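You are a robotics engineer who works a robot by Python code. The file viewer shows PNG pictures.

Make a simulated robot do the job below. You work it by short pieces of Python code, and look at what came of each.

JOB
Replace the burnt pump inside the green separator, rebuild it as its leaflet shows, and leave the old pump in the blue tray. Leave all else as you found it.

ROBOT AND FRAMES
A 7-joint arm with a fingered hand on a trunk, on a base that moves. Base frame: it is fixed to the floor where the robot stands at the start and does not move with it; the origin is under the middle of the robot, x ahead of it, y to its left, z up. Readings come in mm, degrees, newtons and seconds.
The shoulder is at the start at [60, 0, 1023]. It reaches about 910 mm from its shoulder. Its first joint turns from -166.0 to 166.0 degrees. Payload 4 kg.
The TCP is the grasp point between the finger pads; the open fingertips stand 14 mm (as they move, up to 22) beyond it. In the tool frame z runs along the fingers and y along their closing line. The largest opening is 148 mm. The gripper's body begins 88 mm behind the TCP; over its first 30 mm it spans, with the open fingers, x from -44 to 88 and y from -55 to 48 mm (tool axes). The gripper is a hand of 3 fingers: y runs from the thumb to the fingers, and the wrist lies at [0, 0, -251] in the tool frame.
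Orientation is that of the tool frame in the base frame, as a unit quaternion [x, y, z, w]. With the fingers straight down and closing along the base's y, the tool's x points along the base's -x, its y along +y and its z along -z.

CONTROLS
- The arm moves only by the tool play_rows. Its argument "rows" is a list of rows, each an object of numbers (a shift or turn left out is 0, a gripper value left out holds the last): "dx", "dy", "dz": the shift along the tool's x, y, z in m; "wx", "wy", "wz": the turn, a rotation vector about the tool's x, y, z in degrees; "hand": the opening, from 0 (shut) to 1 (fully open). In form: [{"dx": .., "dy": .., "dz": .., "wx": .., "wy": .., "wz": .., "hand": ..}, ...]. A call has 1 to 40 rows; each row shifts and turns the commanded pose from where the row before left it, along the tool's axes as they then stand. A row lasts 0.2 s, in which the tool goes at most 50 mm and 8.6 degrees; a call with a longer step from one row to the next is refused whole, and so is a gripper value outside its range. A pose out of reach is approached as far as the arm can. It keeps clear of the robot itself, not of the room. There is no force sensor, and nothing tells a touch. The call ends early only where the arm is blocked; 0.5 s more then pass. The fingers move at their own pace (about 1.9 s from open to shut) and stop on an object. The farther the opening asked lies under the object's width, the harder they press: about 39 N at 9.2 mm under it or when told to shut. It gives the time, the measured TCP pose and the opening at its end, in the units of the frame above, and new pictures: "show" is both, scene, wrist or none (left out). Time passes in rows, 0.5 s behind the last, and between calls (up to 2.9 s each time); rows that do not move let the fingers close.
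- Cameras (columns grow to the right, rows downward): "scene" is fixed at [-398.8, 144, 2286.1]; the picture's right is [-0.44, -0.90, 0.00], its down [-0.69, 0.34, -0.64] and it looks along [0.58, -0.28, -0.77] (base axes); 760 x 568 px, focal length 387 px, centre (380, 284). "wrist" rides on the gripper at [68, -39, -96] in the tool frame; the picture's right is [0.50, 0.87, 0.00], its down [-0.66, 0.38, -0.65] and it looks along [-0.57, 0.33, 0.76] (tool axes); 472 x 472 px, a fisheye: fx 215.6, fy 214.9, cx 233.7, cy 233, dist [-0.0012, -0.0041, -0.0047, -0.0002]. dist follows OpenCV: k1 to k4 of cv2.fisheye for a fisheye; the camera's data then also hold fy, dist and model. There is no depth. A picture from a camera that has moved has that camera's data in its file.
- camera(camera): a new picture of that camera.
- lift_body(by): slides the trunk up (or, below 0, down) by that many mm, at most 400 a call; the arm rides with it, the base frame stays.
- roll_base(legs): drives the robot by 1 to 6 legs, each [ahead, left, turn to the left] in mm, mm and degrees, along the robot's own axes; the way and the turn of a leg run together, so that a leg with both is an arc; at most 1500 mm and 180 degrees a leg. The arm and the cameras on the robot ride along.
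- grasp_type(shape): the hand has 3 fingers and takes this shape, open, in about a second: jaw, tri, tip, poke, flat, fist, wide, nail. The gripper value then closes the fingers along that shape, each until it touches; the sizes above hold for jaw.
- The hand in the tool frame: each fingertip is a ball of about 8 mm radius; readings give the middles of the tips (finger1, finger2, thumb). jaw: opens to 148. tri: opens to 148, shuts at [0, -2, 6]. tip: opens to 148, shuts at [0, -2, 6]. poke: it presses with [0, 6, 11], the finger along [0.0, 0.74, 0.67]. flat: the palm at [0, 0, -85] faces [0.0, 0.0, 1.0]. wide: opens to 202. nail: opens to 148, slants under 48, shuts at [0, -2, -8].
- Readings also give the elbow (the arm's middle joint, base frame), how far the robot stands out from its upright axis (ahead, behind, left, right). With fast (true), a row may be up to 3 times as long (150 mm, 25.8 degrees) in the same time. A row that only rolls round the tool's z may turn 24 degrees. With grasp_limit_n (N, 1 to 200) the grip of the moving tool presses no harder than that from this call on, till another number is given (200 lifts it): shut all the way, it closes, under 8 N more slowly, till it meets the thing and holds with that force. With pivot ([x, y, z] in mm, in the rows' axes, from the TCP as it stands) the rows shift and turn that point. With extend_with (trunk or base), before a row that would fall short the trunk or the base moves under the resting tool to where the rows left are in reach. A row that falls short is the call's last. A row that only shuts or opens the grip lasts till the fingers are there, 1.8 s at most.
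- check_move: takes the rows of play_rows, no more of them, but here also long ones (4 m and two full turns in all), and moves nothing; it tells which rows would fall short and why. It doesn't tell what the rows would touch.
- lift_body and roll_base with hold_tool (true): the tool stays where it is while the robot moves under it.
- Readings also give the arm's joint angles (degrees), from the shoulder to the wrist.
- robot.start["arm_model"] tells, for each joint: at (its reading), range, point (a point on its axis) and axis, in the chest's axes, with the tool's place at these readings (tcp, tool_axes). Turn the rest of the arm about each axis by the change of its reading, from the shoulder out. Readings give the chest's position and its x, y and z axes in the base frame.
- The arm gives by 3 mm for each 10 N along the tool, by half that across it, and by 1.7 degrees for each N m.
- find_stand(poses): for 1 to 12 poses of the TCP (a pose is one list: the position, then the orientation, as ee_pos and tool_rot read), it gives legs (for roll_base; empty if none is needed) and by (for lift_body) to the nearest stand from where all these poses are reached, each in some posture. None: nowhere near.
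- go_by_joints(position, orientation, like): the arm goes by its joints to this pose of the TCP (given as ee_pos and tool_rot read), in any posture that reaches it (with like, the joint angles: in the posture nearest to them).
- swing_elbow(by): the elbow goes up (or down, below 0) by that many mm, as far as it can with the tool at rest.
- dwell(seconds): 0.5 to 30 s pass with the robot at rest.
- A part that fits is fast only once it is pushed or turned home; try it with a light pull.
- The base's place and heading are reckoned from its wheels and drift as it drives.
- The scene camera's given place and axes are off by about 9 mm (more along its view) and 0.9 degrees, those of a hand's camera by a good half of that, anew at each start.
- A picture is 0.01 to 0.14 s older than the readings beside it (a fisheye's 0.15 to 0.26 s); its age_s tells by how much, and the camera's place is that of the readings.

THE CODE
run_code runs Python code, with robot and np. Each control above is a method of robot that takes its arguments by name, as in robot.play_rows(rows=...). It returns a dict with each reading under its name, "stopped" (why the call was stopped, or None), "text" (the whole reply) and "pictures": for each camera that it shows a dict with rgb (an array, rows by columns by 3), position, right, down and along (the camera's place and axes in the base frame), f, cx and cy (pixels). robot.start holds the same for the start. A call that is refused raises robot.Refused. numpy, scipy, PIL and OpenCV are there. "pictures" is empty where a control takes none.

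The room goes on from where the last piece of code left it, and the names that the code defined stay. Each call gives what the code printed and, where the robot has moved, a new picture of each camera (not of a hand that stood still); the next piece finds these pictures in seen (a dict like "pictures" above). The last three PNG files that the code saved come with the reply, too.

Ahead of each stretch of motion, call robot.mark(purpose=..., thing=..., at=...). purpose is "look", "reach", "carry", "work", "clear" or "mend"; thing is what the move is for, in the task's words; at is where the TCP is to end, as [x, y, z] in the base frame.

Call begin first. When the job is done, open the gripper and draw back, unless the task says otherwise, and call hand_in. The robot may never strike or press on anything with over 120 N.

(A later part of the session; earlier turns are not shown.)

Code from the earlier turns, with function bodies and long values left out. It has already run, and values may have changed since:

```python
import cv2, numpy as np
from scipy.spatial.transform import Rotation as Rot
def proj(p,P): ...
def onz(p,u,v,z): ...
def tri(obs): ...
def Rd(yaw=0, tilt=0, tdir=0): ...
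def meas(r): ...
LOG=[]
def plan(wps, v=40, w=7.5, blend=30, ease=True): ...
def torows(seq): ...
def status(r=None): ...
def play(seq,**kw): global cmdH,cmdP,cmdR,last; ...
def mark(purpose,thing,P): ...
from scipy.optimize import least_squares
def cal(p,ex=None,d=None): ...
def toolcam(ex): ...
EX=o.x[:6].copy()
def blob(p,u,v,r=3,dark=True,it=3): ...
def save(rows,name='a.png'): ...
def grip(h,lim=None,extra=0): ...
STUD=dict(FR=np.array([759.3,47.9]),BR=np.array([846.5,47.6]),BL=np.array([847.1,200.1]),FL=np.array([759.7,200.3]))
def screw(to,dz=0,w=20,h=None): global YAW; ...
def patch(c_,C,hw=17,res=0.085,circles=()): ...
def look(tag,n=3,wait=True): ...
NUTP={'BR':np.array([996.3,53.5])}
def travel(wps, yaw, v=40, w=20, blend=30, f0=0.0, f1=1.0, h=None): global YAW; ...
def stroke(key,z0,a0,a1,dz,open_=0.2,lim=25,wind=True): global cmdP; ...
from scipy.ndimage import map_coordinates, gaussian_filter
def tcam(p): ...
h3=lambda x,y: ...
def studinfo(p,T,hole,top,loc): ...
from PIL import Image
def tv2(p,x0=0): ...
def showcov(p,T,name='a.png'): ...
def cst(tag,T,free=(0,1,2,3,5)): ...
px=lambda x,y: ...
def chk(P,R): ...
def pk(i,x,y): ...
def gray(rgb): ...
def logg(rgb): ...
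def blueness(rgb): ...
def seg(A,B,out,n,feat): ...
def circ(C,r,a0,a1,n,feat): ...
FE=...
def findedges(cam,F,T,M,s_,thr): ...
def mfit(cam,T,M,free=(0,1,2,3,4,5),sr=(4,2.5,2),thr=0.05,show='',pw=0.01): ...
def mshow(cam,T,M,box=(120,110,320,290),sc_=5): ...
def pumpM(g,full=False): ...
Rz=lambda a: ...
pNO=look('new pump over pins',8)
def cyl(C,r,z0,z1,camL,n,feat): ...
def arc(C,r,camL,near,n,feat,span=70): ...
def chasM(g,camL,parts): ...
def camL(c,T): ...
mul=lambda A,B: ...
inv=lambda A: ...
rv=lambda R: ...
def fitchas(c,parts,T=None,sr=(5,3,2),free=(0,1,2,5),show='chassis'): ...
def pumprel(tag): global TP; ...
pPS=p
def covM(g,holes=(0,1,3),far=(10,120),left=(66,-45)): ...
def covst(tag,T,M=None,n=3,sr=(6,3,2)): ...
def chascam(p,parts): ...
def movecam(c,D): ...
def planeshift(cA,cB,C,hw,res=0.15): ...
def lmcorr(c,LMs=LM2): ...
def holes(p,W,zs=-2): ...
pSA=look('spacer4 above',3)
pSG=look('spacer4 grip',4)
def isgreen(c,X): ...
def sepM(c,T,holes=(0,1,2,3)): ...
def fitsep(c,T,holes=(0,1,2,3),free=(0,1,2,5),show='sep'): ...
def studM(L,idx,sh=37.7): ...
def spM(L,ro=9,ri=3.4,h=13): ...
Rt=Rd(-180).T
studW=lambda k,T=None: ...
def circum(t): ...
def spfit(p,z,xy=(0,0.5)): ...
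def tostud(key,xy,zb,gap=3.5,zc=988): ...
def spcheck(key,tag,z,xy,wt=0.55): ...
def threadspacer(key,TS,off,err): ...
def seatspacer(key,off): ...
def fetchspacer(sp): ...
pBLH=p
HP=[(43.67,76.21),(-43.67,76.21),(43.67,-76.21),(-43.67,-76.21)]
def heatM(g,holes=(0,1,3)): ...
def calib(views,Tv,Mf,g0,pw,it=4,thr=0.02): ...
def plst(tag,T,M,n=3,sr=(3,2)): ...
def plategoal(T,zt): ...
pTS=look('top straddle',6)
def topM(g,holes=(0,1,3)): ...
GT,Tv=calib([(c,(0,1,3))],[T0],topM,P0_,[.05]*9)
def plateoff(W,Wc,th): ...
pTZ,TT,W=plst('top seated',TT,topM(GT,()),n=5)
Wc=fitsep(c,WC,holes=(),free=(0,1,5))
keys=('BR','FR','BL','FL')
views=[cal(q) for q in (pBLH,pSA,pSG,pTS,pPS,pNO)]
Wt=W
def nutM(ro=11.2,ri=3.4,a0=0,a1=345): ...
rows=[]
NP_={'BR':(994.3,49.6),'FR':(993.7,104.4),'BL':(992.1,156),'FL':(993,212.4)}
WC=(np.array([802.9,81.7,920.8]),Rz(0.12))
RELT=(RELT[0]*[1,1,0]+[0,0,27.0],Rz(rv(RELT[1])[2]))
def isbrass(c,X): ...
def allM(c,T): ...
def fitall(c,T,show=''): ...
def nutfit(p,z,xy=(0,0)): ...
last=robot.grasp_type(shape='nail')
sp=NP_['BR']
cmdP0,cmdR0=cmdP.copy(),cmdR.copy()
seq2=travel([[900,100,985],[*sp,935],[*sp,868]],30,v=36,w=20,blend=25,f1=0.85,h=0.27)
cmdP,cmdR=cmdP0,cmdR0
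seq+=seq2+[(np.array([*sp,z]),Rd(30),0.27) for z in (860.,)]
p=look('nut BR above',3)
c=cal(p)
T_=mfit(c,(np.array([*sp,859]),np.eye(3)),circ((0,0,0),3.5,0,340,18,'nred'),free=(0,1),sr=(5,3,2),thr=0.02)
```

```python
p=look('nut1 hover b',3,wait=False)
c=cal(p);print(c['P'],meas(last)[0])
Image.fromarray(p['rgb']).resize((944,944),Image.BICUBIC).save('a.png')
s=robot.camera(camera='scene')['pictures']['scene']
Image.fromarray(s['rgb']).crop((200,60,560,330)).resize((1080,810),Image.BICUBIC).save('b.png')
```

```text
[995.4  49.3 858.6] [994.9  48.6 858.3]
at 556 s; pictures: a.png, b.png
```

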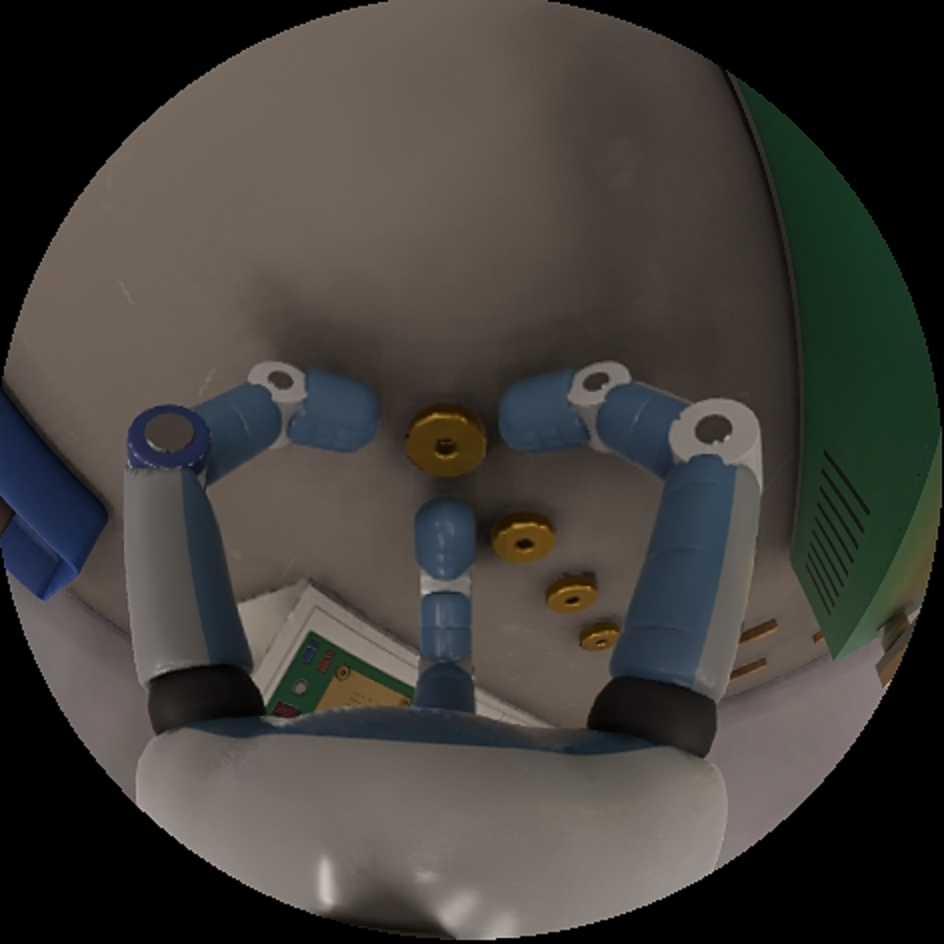

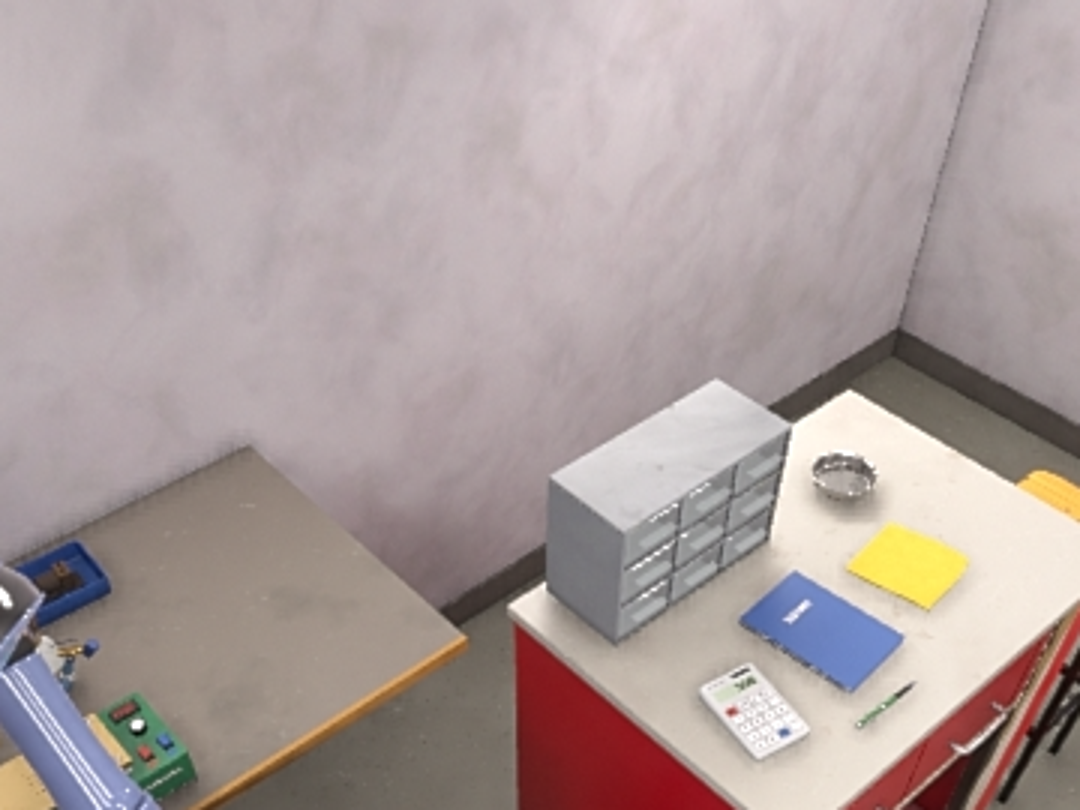

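```python
def big(p,box,sc): return np.array(Image.fromarray(p['rgb']).crop(box).resize(((box[2]-box[0])*sc,(box[3]-box[1])*sc),Image.BICUBIC))
Image.fromarray(LOG[1]['rgb']).resize((1180,1180),Image.BICUBIC).save('a.png')
ims=[big(LOG[i],(180,150,270,250),4) for i in (7,9,10,15,16,18,19,20)]
save([ims[:4],ims[4:]],'b.png')
for i in (7,9,10,15,16,18,19,20,21):
    l=LOG[i];print(i,l['tag'],np.round(l['cP'],1),np.round(cal(l)['P'],1),np.round(l['tips'],1).tolist())
```

```text
7 nut1 above [848.7  47.  978. ] [850.8  47.4 978.8] [[23.4, 14.2, -8.2], [-24.4, 13.9, -7.7], [-0.3, -29.0, -8.0]]
9 nut1 grip [848.3  47.4 949.5] [847.7  47.2 949. ] [[15.4, 8.8, -8.2], [-13.1, 7.2, -8.8], [-0.6, -19.1, -8.2]]
10 nut1 pull [848.3  47.4 957.5] [848.5  47.2 954.3] [[15.4, 8.8, -8.2], [-13.5, 7.5, -7.3], [0.3, -19.2, -7.8]]
15 nut1 turned 310 [846.5  47.6 955. ] [845.9  48.  951.6] [[13.8, 8.9, -8.6], [-14.8, 8.8, -7.5], [0.3, -16.9, -9.3]]
16 nut1 634 [846.5  47.6 954. ] [847.4  46.5 952.7] [[16.7, 9.2, -7.9], [-14.8, 8.8, -7.5], [0.4, -16.0, -7.9]]
18 nut1 958 [846.5  47.6 954.5] [846.9  47.9 953. ] [[14.8, 9.2, -9.5], [-15.0, 8.1, -9.3], [-0.9, -16.8, -8.8]]
19 nut1 1282 [846.5  47.6 956. ] [847.   46.5 952.6] [[13.9, 8.1, -8.8], [-16.4, 8.4, -9.2], [0.2, -16.0, -8.7]]
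20 z [846.5  47.6 955.5] [846.4  47.2 956.9] [[14.1, 8.0, -10.3], [-14.8, 8.4, -9.7], [0.4, -16.5, -10.3]]
21 nut1 over table [995.  50. 865.] [993.3  50.9 867.2] [[14.1, 8.0, -10.3], [-14.8, 8.4, -9.7], [0.4, -16.5, -10.3]]
at 556 s; pictures: a.png, b.png
```

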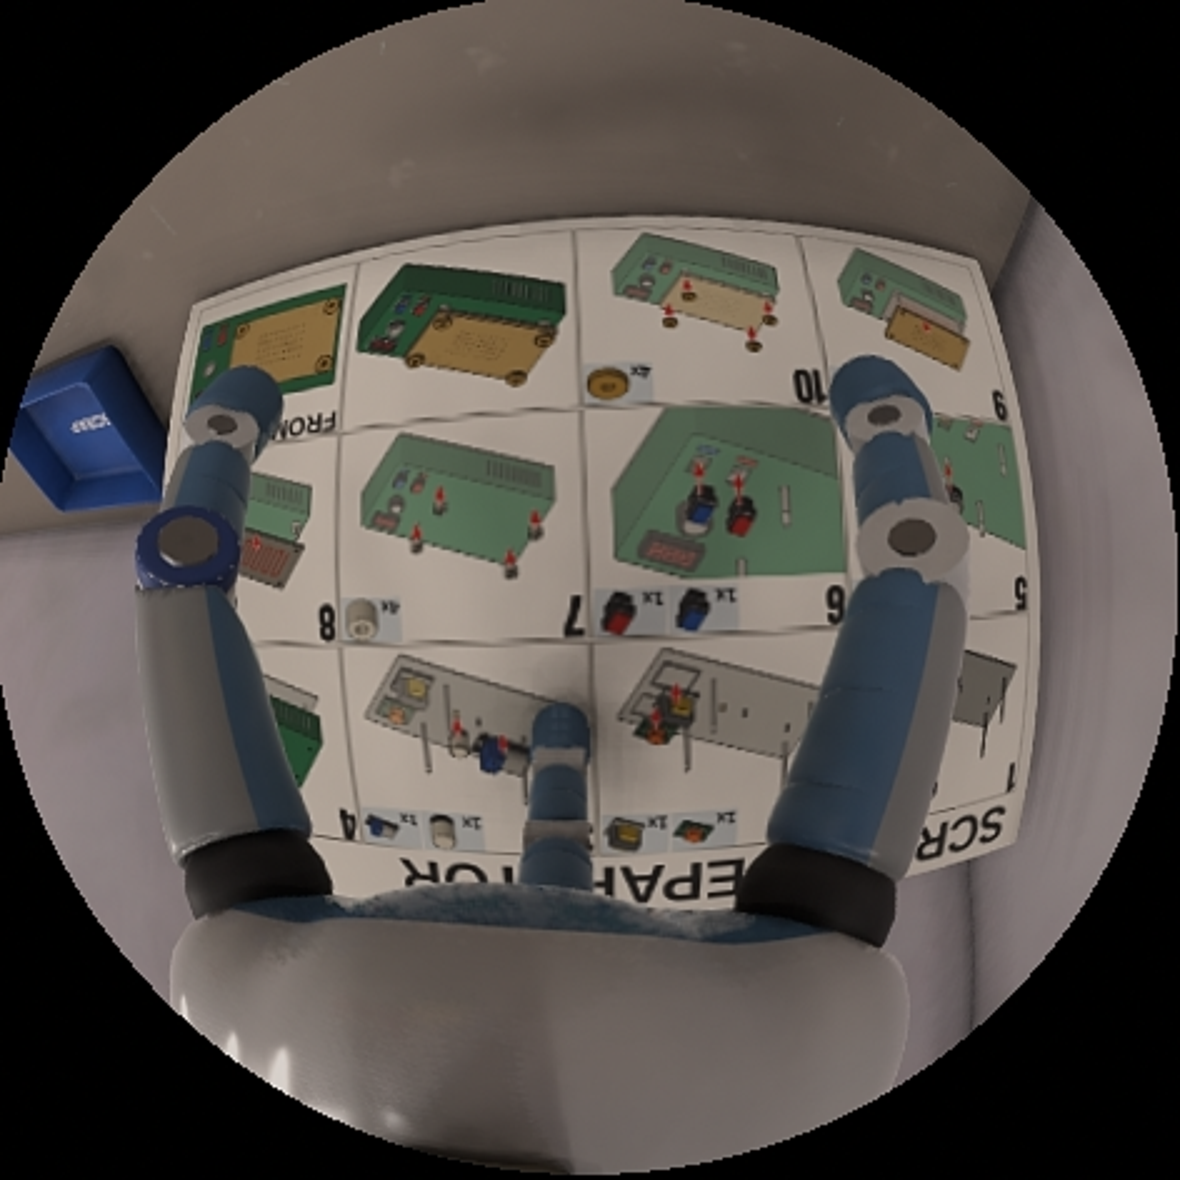

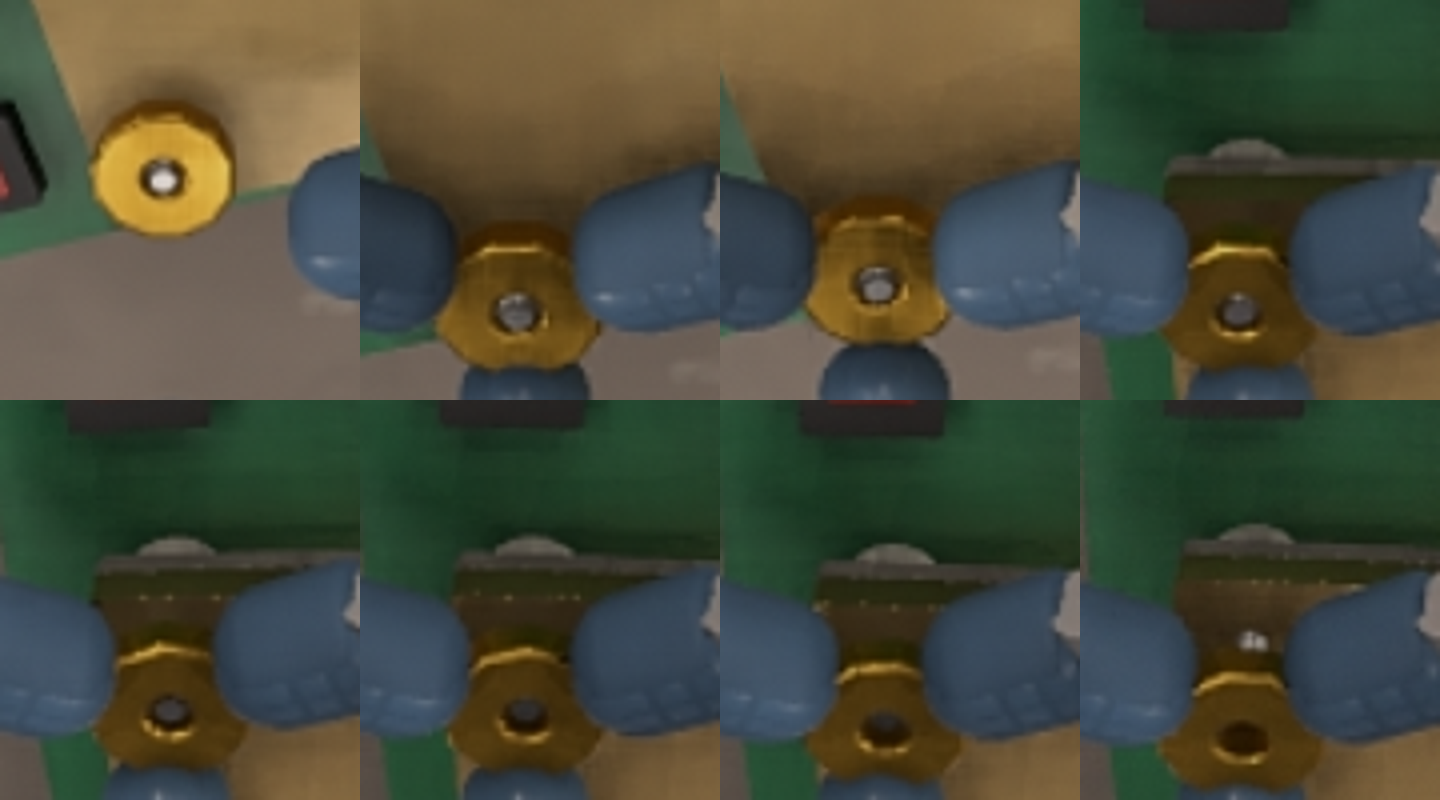

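```python
for k in STUD: STUD[k]=studW(k)[:2]
print(STUD)
G=np.array([994.1,51.4,850.8]);mark('reach','thumb nut',G)
play([(cmdP*0.4+G*0.6+[0,0.5,0],cmdR,0.27),(G,cmdR,0.27)])
grip(0,12)
p=look('nutA grip',3);c=cal(p);print(c['P'],meas(last)[0],circum(last['fingertips']))
T_=nutfit(p,-8.5);print(T_[0])
save([[mshow(tcam(p),T_,circ((0,0,0),3.5,0,340,18,'')+circ((0,0,0),11.5,0,345,24,''),(170,160,280,270),8)]],'a.png')
```

```text
{'FR': array([758.7,  39.3]), 'BR': array([846. ,  39.5]), 'BL': array([845.7, 191.9]), 'FL': array([758.4, 191.7])}
t 556.5 P [994.9  50.6 850.6] err [ 0.8 -0.8 -0.2] rot err [0.0, 0.0, -0.05] w 39.6 q [-7.9, 36.3, -19.0, 94.4, 14.1, 51.5, -136.6] chestz 1022.8 stopped None
t 558.1 P [994.9  50.6 850.6] err [ 0.8 -0.8 -0.2] rot err [0.0, 0.0, -0.05] w 20.6 q [-7.9, 36.3, -19.1, 94.4, 14.1, 51.5, -136.6] chestz 1022.8 stopped None
tips [[14.6, 7.7, -8.6], [-15.4, 8.0, -8.5], [0.4, -17.7, -9.1]] r [16.5 17.4 17.7] mid [-0.1 -0.7 -8.7]
[995.   50.5 850.6] [994.9  50.6 850.6] [-0.8 -0.7]
[-3.1  0.4 -8.5]
at 559 s; pictures: scene, wrist, a.png
```

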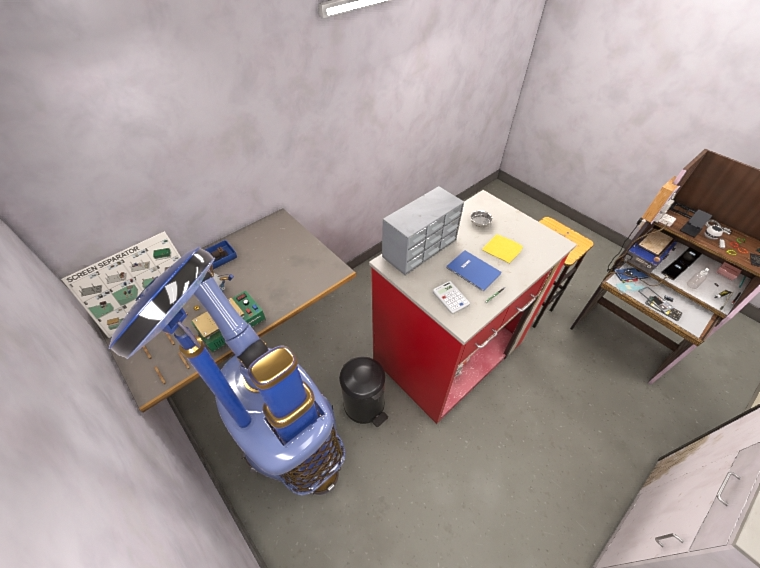

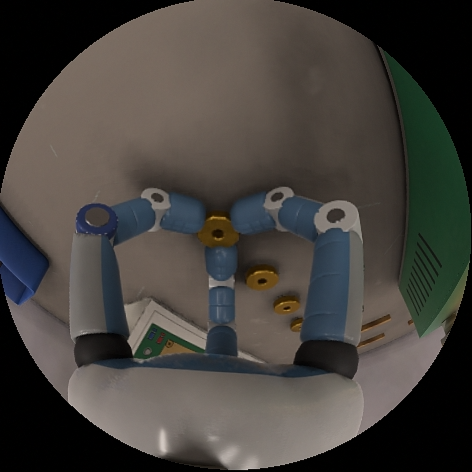

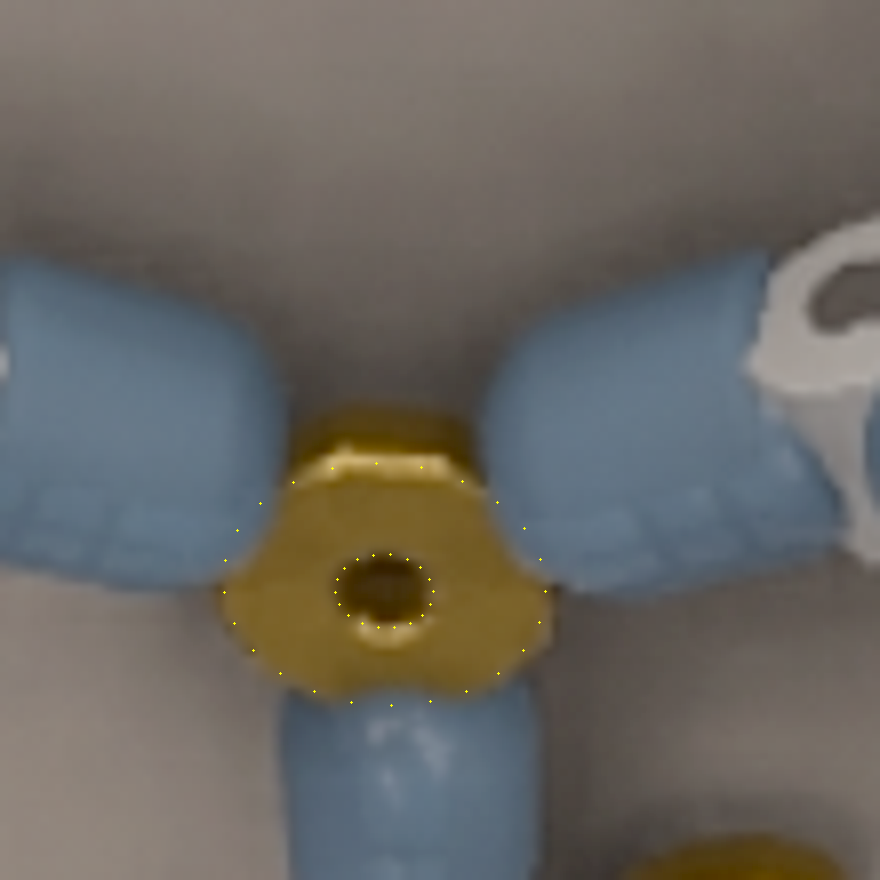

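```python
A0={'BR':48,'BL':73,'FR':45,'FL':78}
def nut_tostud(key,xy,zh=963.5):
    S=studW(key);R=Rd(A0[key]);G=np.array([*(S[:2]-(R@np.array([*xy,0]))[:2]),zh]);mark('carry','thumb nut',G)
    global cmdP
    keep=cmdP.copy();seq=[(cmdP+[0,0,z],cmdR,0) for z in (6,14)];cmdP=seq[-1][0].copy()
    a_=cmdP.copy();dirn=(G-a_)[:2];s_=(925-a_[0])/dirn[0]
    seq+=travel([(*a_[:2],900),(*(a_[:2]+dirn*s_),984),(*G[:2],984),G],A0[key],v=36,w=7.5,blend=14,f1=0.75,h=0)
    cmdP=keep;play(seq)
nut_tostud('BR',(-1.3,-0.4))
p=look('nutA hover',4);c=cal(p);T_=nutfit(p,-10.5,(-1,-0.5));print(T_[0],circum(last['fingertips']),last['fingertips'],c['P'])
Wc=fitall(c,WC,'all');S=studW('BR',Wc);print(S)
save([[mshow(c,(S,np.eye(3)),circ((0,0,0),2.5,0,330,12,'')+circ((0,0,-10.3),2.5,0,330,12,''),(170,160,280,270),8)]],'a.png')
save([[mshow(c,Wc,allM(c,Wc),(0,0,472,472),2)]],'b.png')
```

```text
t 561.1 P [844.6  40.5 962. ] err [-0.3  1.7 -1.5] rot err [-0.19, -0.17, 0.21] w 19.8 q [-9.8, 3.5, -20.7, 119.2, 1.4, 57.4, -149.8] chestz 1022.2 stopped None
[ -1.2  -0.2 -10.5] [-0.5 -0.5] [[14.4, 8.1, -8.6], [-15.4, 8.0, -8.5], [0.4, -17.7, -9.1]] [844.7  40.2 962.5]
all 124 / 129 [803.71, 80.69, 921.36] [0.0, 0.0, -0.08] med 0.22
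[846.7  38.4 958.6]
at 562 s; pictures: scene, wrist, a.png, b.png
```

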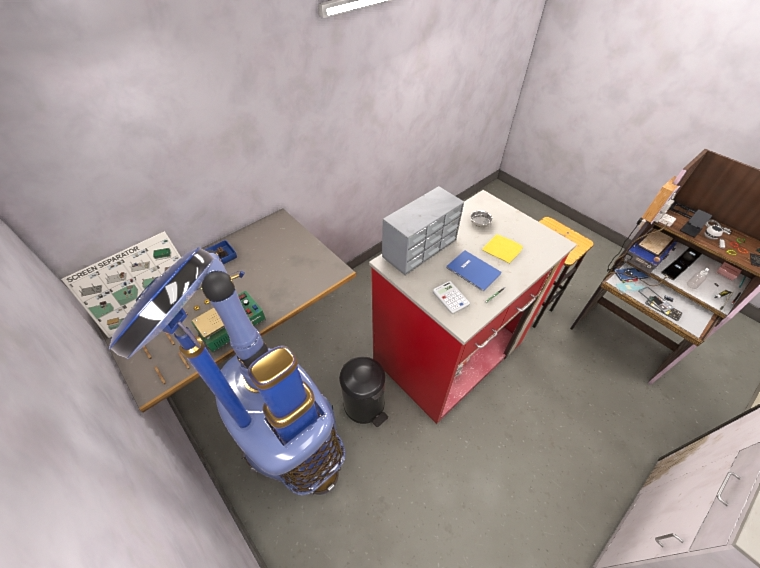

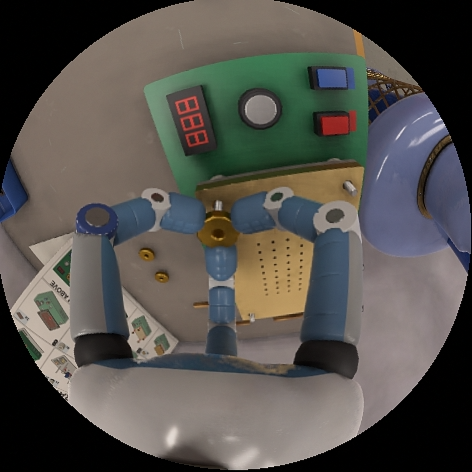

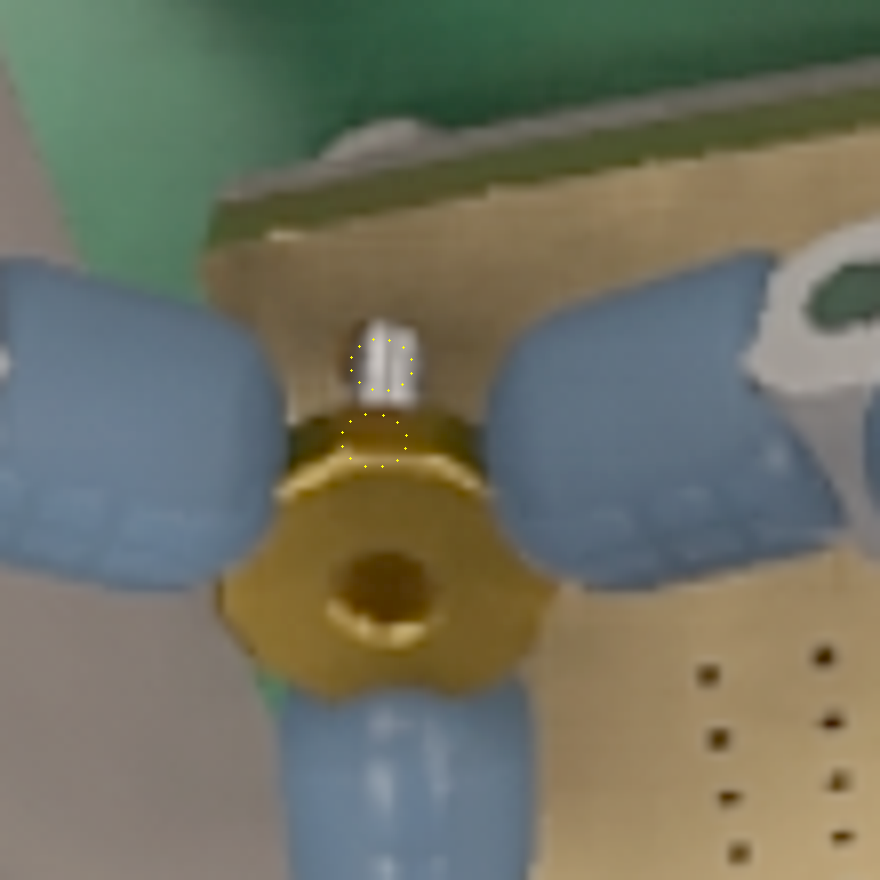

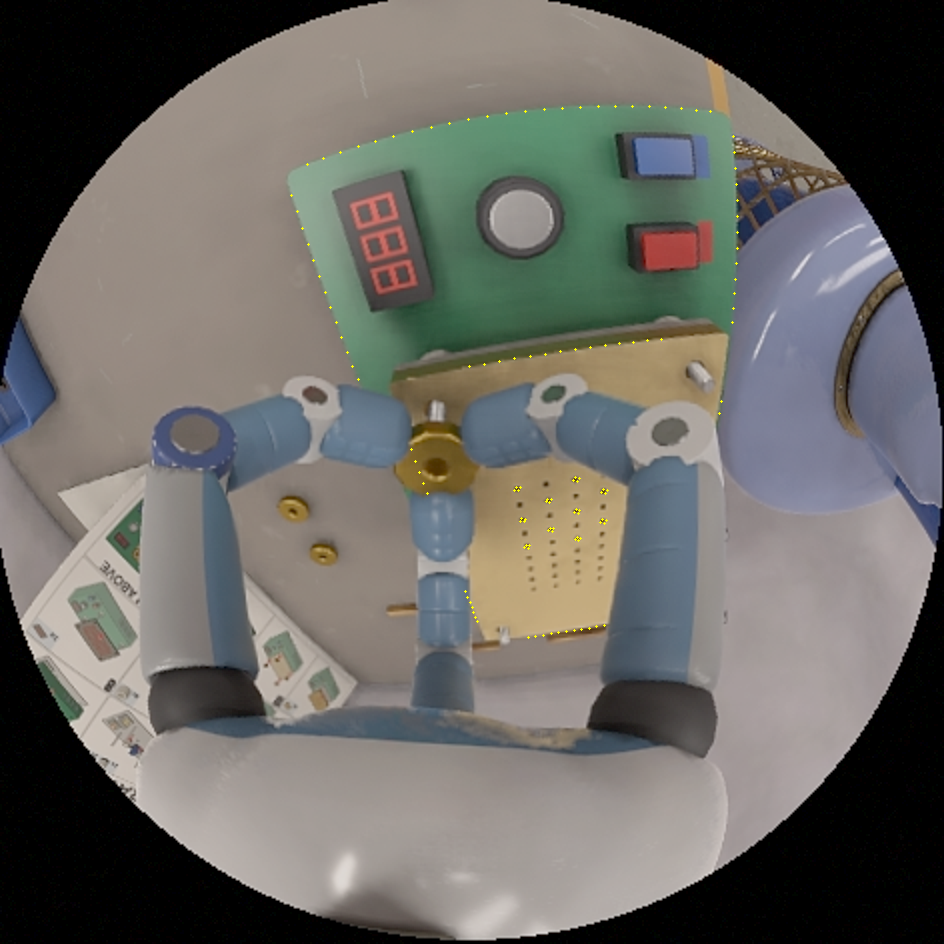

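```python
print(list(FE.keys()))
FE['blue']=lambda im:im[...,2].astype(float)/255.
def studfit(c,S,ztop=-4):
    L=c['position']-S;a=np.degrees(np.arctan2(L[1],L[0]))
    M=cyl((0,0),2.6,-9.5,ztop,L,6,'blue')
    T=mfit(c,(S,np.eye(3)),M,free=(0,1),sr=(3.5,2),thr=0.02,pw=0.05)
    M2=M+circ((0,0,-10.3),3.5,a-25,a+25,5,'blue')
    T2=mfit(c,T,M2,free=(0,1),sr=(3,2),thr=0.02)
    return T[0],T2[0],M2
s1,s2,M2=studfit(c,S,-6);print(S,s1,s2,mfit.last[2])
def inhand(p,z=-10.5,xy=(-1,-0.4),wt=0.55):
    T_=nutfit(p,z,xy);tcn=circum(p['tips']);d=T_[0]-toolcam(EX)['position'];al=d[:2]/np.linalg.norm(d[:2]);sh=(tcn-T_[0][:2])@al*wt
    return T_[0]+d/np.linalg.norm(d[:2])*sh
X=inhand(p);B=c['P']+c['R']@(X+[0,0,9]);print(X,B,B-S,B-s2)
save([[mshow(c,(s2,np.eye(3)),M2,(190,180,250,240),14)]],'a.png')
```

```text
['dark', 'bright', 'blue', 'green', 'yel', 'gr', 'ldark', 'lbright', 'ngr', 'red', 'nred', 'rg', 'rb']
[846.7  38.4 958.6] [854.4  60.9 958.6] [866.3  91.2 958.6] [False False False False False False  True  True  True  True  True  True False False False False False]
[ -0.8  -0.4 -11. ] [845.5  40.6 964.5] [-1.2  2.2  5.9] [-20.8 -50.6   5.9]
at 562 s; pictures: a.png
```

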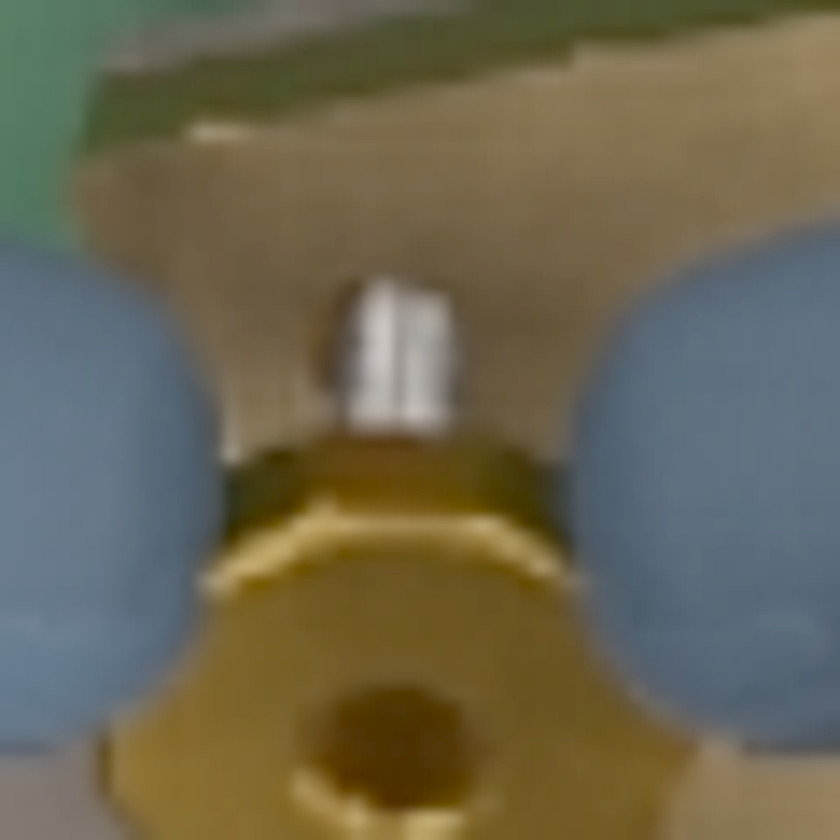

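```python
def backp(c,uv,z):
    o=least_squares(lambda x:proj(c,np.array([[x[0],x[1],z]]))[0]-uv,c['P'][:2]);return np.array([*o.x,z])
def studfoot(c,S):
    zp=S[2]-10.3;L=c['position']-S;d=-L[:2]/np.linalg.norm(L[:2]);n_=np.array([-d[1],d[0]])
    a=np.arange(-9,6,0.1);b=np.arange(-6,6.01,0.1)
    Pts=np.array([[*(S[:2]+d*x+n_*y),zp] for x in a for y in b]);uv=proj(c,Pts)
    im=c['rgb'].astype(float);val=map_coordinates(im[...,2]-0.35*im[...,0],[uv[:,1],uv[:,0]],order=3).reshape(len(a),len(b))
    bg=np.median(val[:20]);mx=np.percentile(val,99);m=val>bg+0.4*(mx-bg)
    from scipy.ndimage import label
    rows=np.where(m[:,30:90].sum(1)>20)[0];i0=rows[0]
    w=np.clip(val[i0+10:i0+40]-bg-0.25*(mx-bg),0,0.3*(mx-bg)).mean(0);y=(w*b).sum()/w.sum()
    return np.array([*(S[:2]+d*(a[i0]+3.2)+n_*y),S[2]]),(a[i0],y)
s2,dd=studfoot(c,S);print(S,s2,dd,B-s2)
```

```text
[846.7  38.4 958.6] [846.   38.4 958.6] (np.float64(-3.40000000000002), np.float64(0.6942475838627663)) [-0.4  2.2  5.9]
at 562 s; pictures: none, as the robot has not moved
```

```python
def nutcheck(key,tag,z=-10.5,xy=(-1,-0.4),foot=True):
    p=look(tag,4);c=cal(p);X=inhand(p,z,xy);Wc=fitall(c,WC);S=studW(key,Wc);B=c['P']+c['R']@(X+[0,0,9.5])
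    s2=S
    if foot:
        try: s2,dd=studfoot(c,S)
        except Exception as e: print('no foot')
    err=(c['P']+meas(last)[0])/2-cmdP
    print(tag,'inhand',np.round(X,2),'ray',np.round(nutfit(p,z,xy)[0],2),'S',np.round(S,2),'foot',np.round(s2-S,2),'OFFm',np.round(B-S,2),'OFFf',np.round(B-s2,2),'err',np.round(err,2))
    im=mshow(c,(S,np.eye(3)),circ((0,0,0),2.5,0,330,12,'')+circ((0,0,-10.3),2.5,0,330,12,''),(185,180,255,260),8)
    return p,X,B-S,B-s2,err,im,S
play([(cmdP+[0.5,-1.6,-2.5],cmdR,0)])
p,X,o1,o2,err,im,S=nutcheck('BR','nutA hover2');save([[im]],'a.png')
```

```text
t 562.2 P [845.6  40.5 960.9] err [ 0.2  3.3 -0.1] rot err [0.0, 0.0, 0.15] w 19.8 q [-9.6, 3.9, -20.8, 119.2, 1.6, 57.1, -150.3] chestz 1022.1 stopped None
nutA hover2 inhand [ -0.8  -0.3 -11. ] ray [ -1.2  -0.2 -10.5] S [846.5  40.2 958.9] foot [-0.8  0.   0. ] OFFm [-0.3  0.1  2.7] OFFf [0.5 0.1 2.7] err [ 0.2  3.  -0.7]
at 563 s; pictures: scene, wrist, a.png
```

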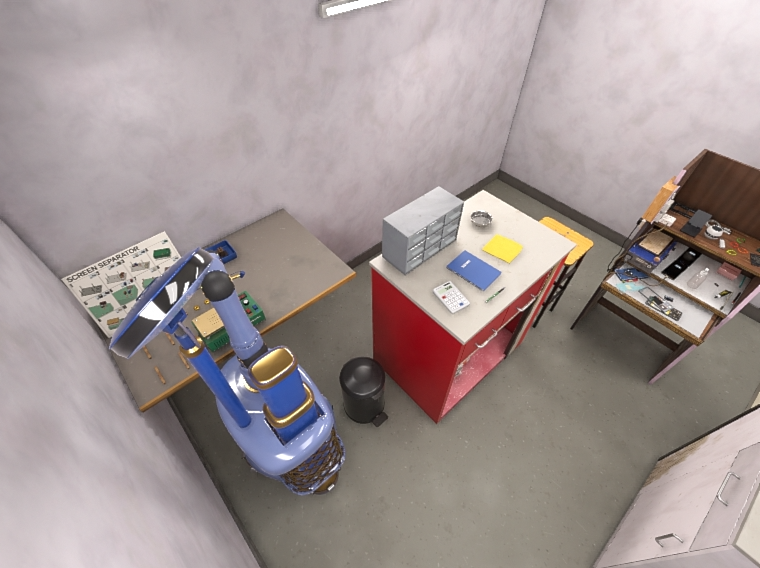

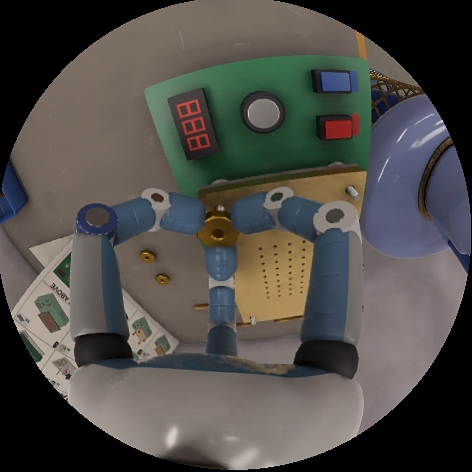

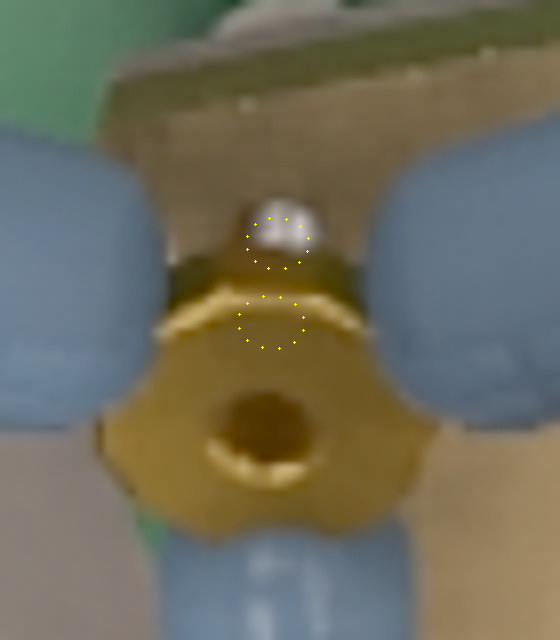

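```python
P0=cmdP.copy();mark('carry','thumb nut',P0+[0,0,-9])
play([(P0+[0,0,z],cmdR,0) for z in (-1.5,-4,-6.8,-9)])
p,X,o1,o2,err,im,S=nutcheck('BR','nutA on',foot=False);save([[im]],'a.png');print(last['fingertips'])
```

```text
t 563.9 P [844.9  37.7 950.9] err [-0.5  0.5 -1.1] rot err [0.0, 0.0, 0.15] w 19.5 q [-9.4, 4.8, -20.8, 120.1, 2.0, 55.4, -150.7] chestz 1022.1 stopped None
nutA on inhand [ -0.6   0.1 -10.9] ray [ -0.9   0.2 -10.5] S [846.2  38.6 959.2] foot [0. 0. 0.] OFFm [-0.8 -0.1 -6.4] OFFf [-0.8 -0.1 -6.4] err [-0.4  0.6 -0.8]
[[14.4, 8.1, -8.6], [-15.4, 8.0, -8.5], [0.4, -17.7, -9.1]]
at 564 s; pictures: scene, wrist, a.png
```

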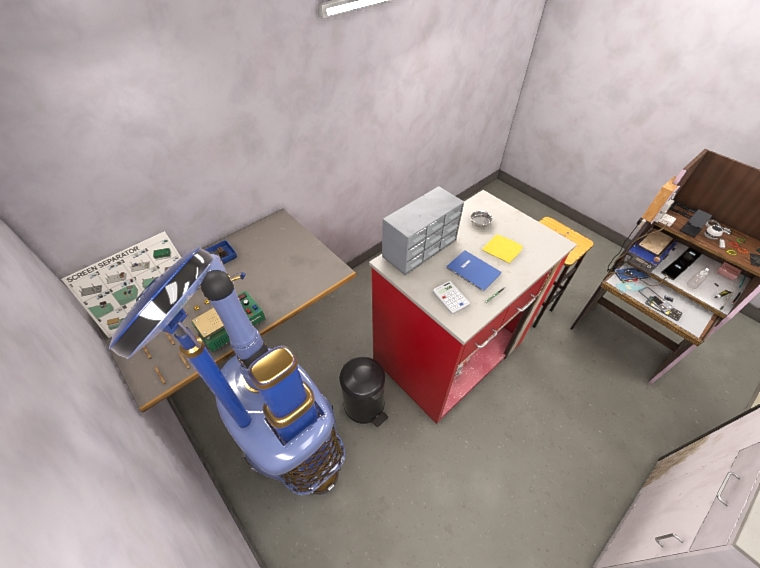

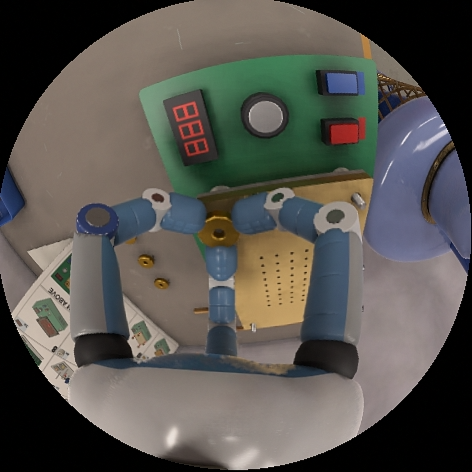

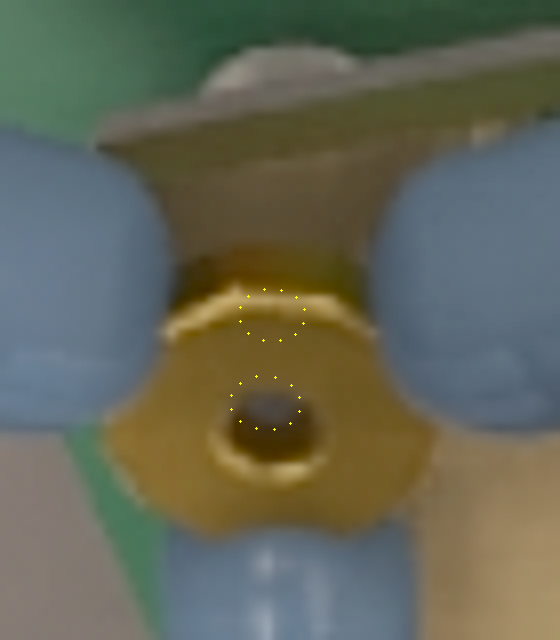

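```python
STUD['BR']=np.array([846.1,39.0])
def firststroke(key,a1,z1,lim=15):
    mark('work','thumb nut',(*STUD[key],z1));P0=cmdP.copy();seq=screw(a1,0,23,0);n=len(seq);out=[]
    for i,(P,R,h) in enumerate(seq):
        x=min(1,(i+1)/6);zf=min(1,(i+1)/2)*0.4+0.6*(i+1)/n
        out.append((np.array([*(P0[:2]*(1-x)+STUD[key]*x),P0[2]+(z1-P0[2])*zf]),R,0))
    play(out,grasp_limit_n=lim)
firststroke('BR',-252,950.2)
p,X,o1,o2,err,im,S=nutcheck('BR','nutA s1',foot=False);print(last['fingertips'])
save([[im,big(p,(185,180,255,260),8)]],'a.png')
```

```text
t 567.7 P [847.1  36.7 949.3] err [ 1.  -2.3 -0.9] rot err [0.16, 0.0, 0.09] w 19.2 q [-30.6, 6.5, -43.7, 120.0, 5.7, 55.4, 145.8] chestz 1022.4 stopped None
nutA s1 inhand [ -0.8   0.7 -10.8] ray [ -1.1   0.9 -10.5] S [846.4  38.1 958.5] foot [0. 0. 0.] OFFm [-0.5  0.1 -7.6] OFFf [-0.5  0.1 -7.6] err [ 0.9 -1.8 -0.7]
[[14.4, 8.1, -8.6], [-15.3, 8.7, -9.9], [-0.1, -16.2, -8.9]]
at 568 s; pictures: scene, wrist, a.png
```

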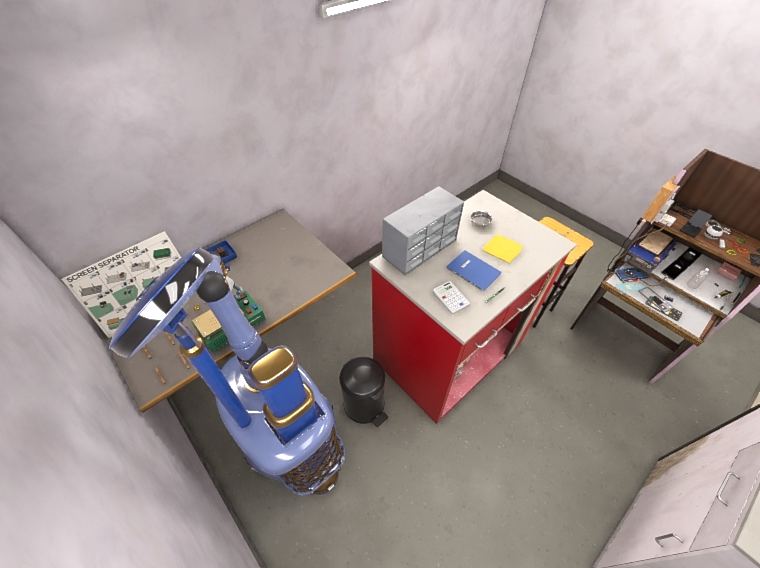

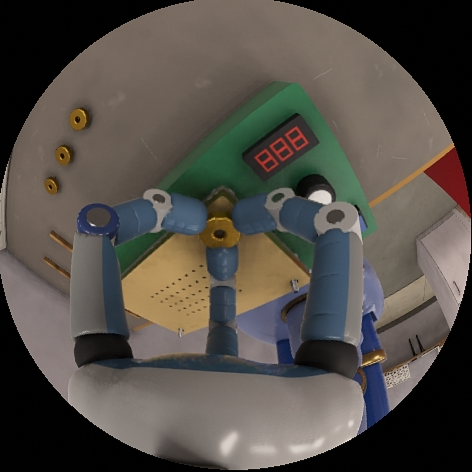

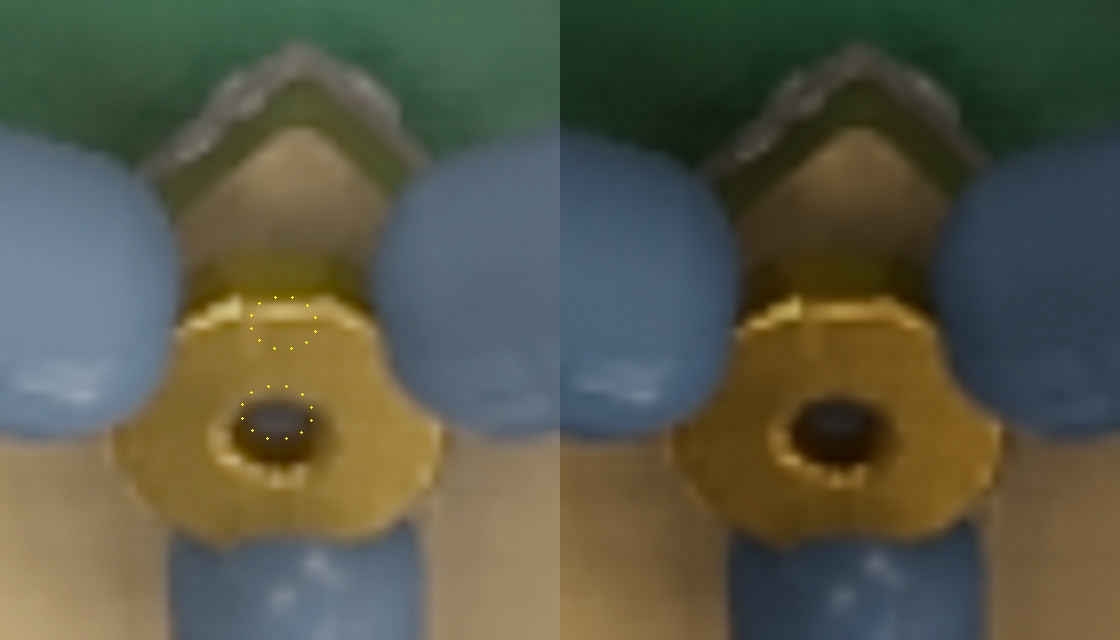

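```python
STUD['BR']=np.array([846.2,38.9])
ims=[]
for i,(z0,dz) in enumerate(((951.3,-0.8),(950.7,-0.6))):
    stroke('BR',z0,52,-254,dz,lim=15)
    p=look('nutA s%d'%(i+2),4,wait=False);c=cal(p);Wc=fitall(c,WC);S=studW('BR',Wc)
    T_=mfit(c,(S,np.eye(3)),circ((0,0,0),3.5,0,340,18,'nred'),free=(0,1),sr=(5,3,2),thr=0.02)
    print(np.round(S,2),np.round(T_[0]-S,2),last['fingertips'],c['P'])
    ims.append(big(p,(185,180,255,260),8))
save([ims],'a.png')
```

```text
t 576.7 P [846.5  39.5 948.6] err [ 0.3  0.6 -1.9] rot err [0.0, 0.0, -0.52] w 20.3 q [-28.1, 6.2, -40.8, 120.3, 5.0, 55.0, 149.0] chestz 1022.5 stopped None
[847.9  39.  960.6] [-0.8 -1.1  0. ] [[15.6, 8.8, -9.7], [-13.4, 9.0, -9.3], [-0.8, -18.9, -9.3]] [846.3  39.3 948.2]
t 585.5 P [846.8  39.8 948.6] err [ 0.6  0.9 -1.5] rot err [0.0, 0.0, -0.27] w 20.2 q [-30.4, 6.6, -43.2, 120.3, 5.5, 55.0, 148.3] chestz 1023.1 stopped None
[847.2  40.1 960.7] [ 0.5 -2.4  0. ] [[16.0, 8.1, -8.3], [-15.1, 7.8, -8.7], [0.1, -16.9, -8.6]] [846.6  39.7 948.3]
at 585 s; pictures: scene, wrist, a.png
```

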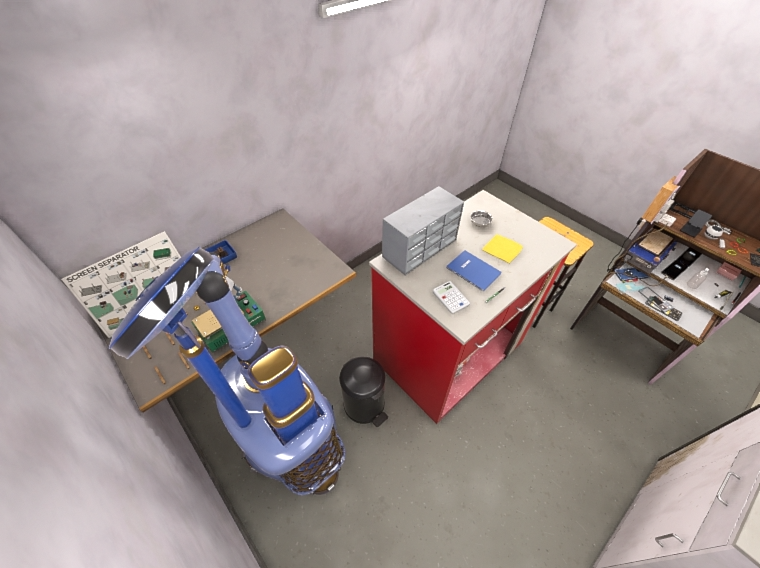

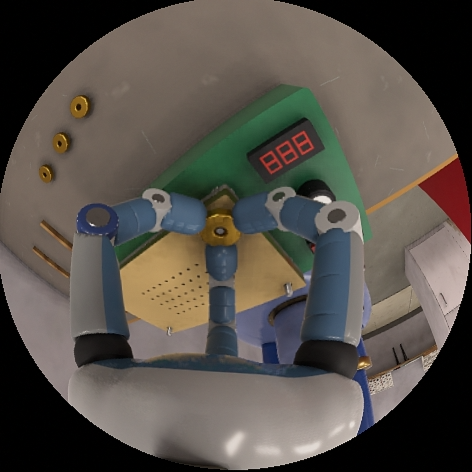

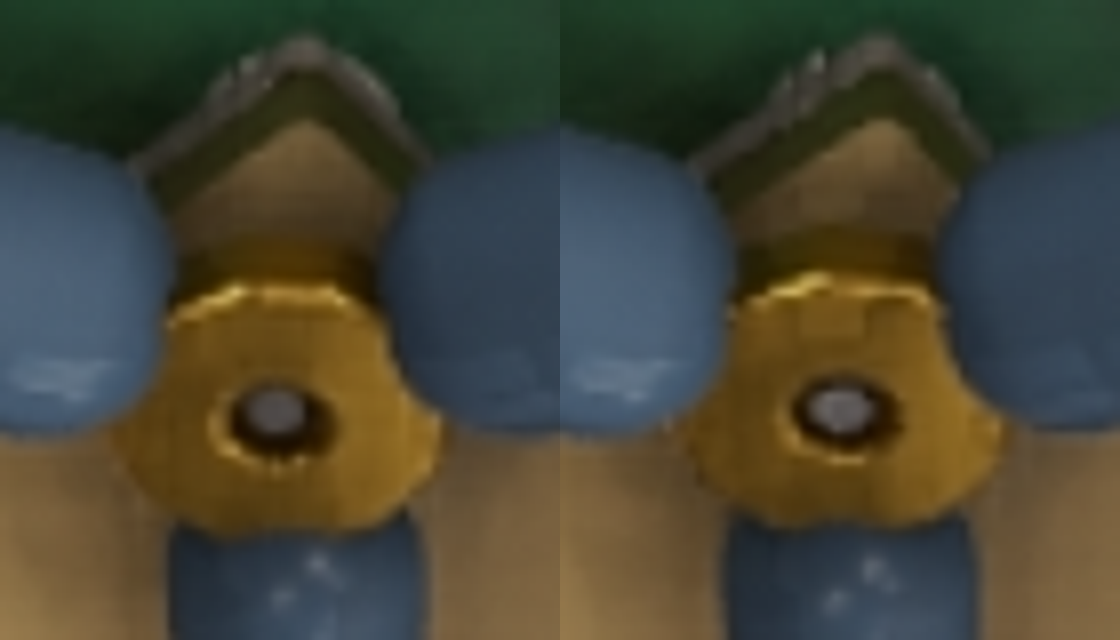

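```python
def stroke2(key,z0,a0,a1,dz,lim=15,open_=0.2,tag=''):
    global cmdP
    P=np.array([*STUD[key],z0]);mark('work','thumb nut',P+[0,0,dz]);keep=cmdP.copy()
    seq=[(cmdP*0.5+P*0.5,cmdR,open_),(P,cmdR,open_)];cmdP=P.copy();seq+=screw(a0,0,23,open_);seq+=[(P,seq[-1][1],0)];cmdP=keep
    play(seq,grasp_limit_n=lim);pa=look(tag+' start',4,wait=False)
    play(screw(a1,dz,23,0));pb=look(tag+' end',4,wait=False)
    for p in (pa,pb):
        c=cal(p);Wc=fitall(c,WC);print(p['tag'],'sep',np.round(Wc[0],1),round(Rot.from_matrix(Wc[1]).as_rotvec(degrees=True)[2],2),'hand',np.round(c['P'],1),'ray',np.round(nutfit(p,-9,(0,0))[0],2),p['tips'].tolist())
    return pa,pb
pa,pb=stroke2('BR',951.0,52,-254,-0.4,tag='nutA s4')
save([[big(q,(185,190,255,260),8) for q in (pa,pb,LOG[9])]],'a.png')
```

```text
t 590.8 P [847.6  38.9 950.1] err [ 1.4 -0.  -0.9] rot err [0.0, 0.0, -0.03] w 20.2 q [-5.4, 5.1, -16.5, 120.0, 1.8, 55.1, -154.1] chestz 1023.1 stopped None
t 594.9 P [845.6  40.5 949.3] err [-0.6  1.6 -1.3] rot err [-0.08, -0.08, 0.05] w 18.8 q [-25.7, 5.7, -38.1, 120.1, 4.4, 55.3, 149.1] chestz 1021.9 stopped None
nutA s4 start sep [803.6  80.7 921.3] -0.05 hand [847.3  38.8 950.2] ray [ 1.3  0.5 -9. ] [[16.7, 9.4, -8.1], [-15.3, 8.0, -7.8], [0.3, -18.0, -9.2]]
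nutA s4 end sep [802.5  81.  921.1] -0.09 hand [845.5  40.  948.9] ray [ 1.1  0.8 -9. ] [[15.2, 8.5, -8.2], [-14.2, 7.8, -8.6], [0.1, -17.8, -8.2]]
at 595 s; pictures: scene, wrist, a.png
```

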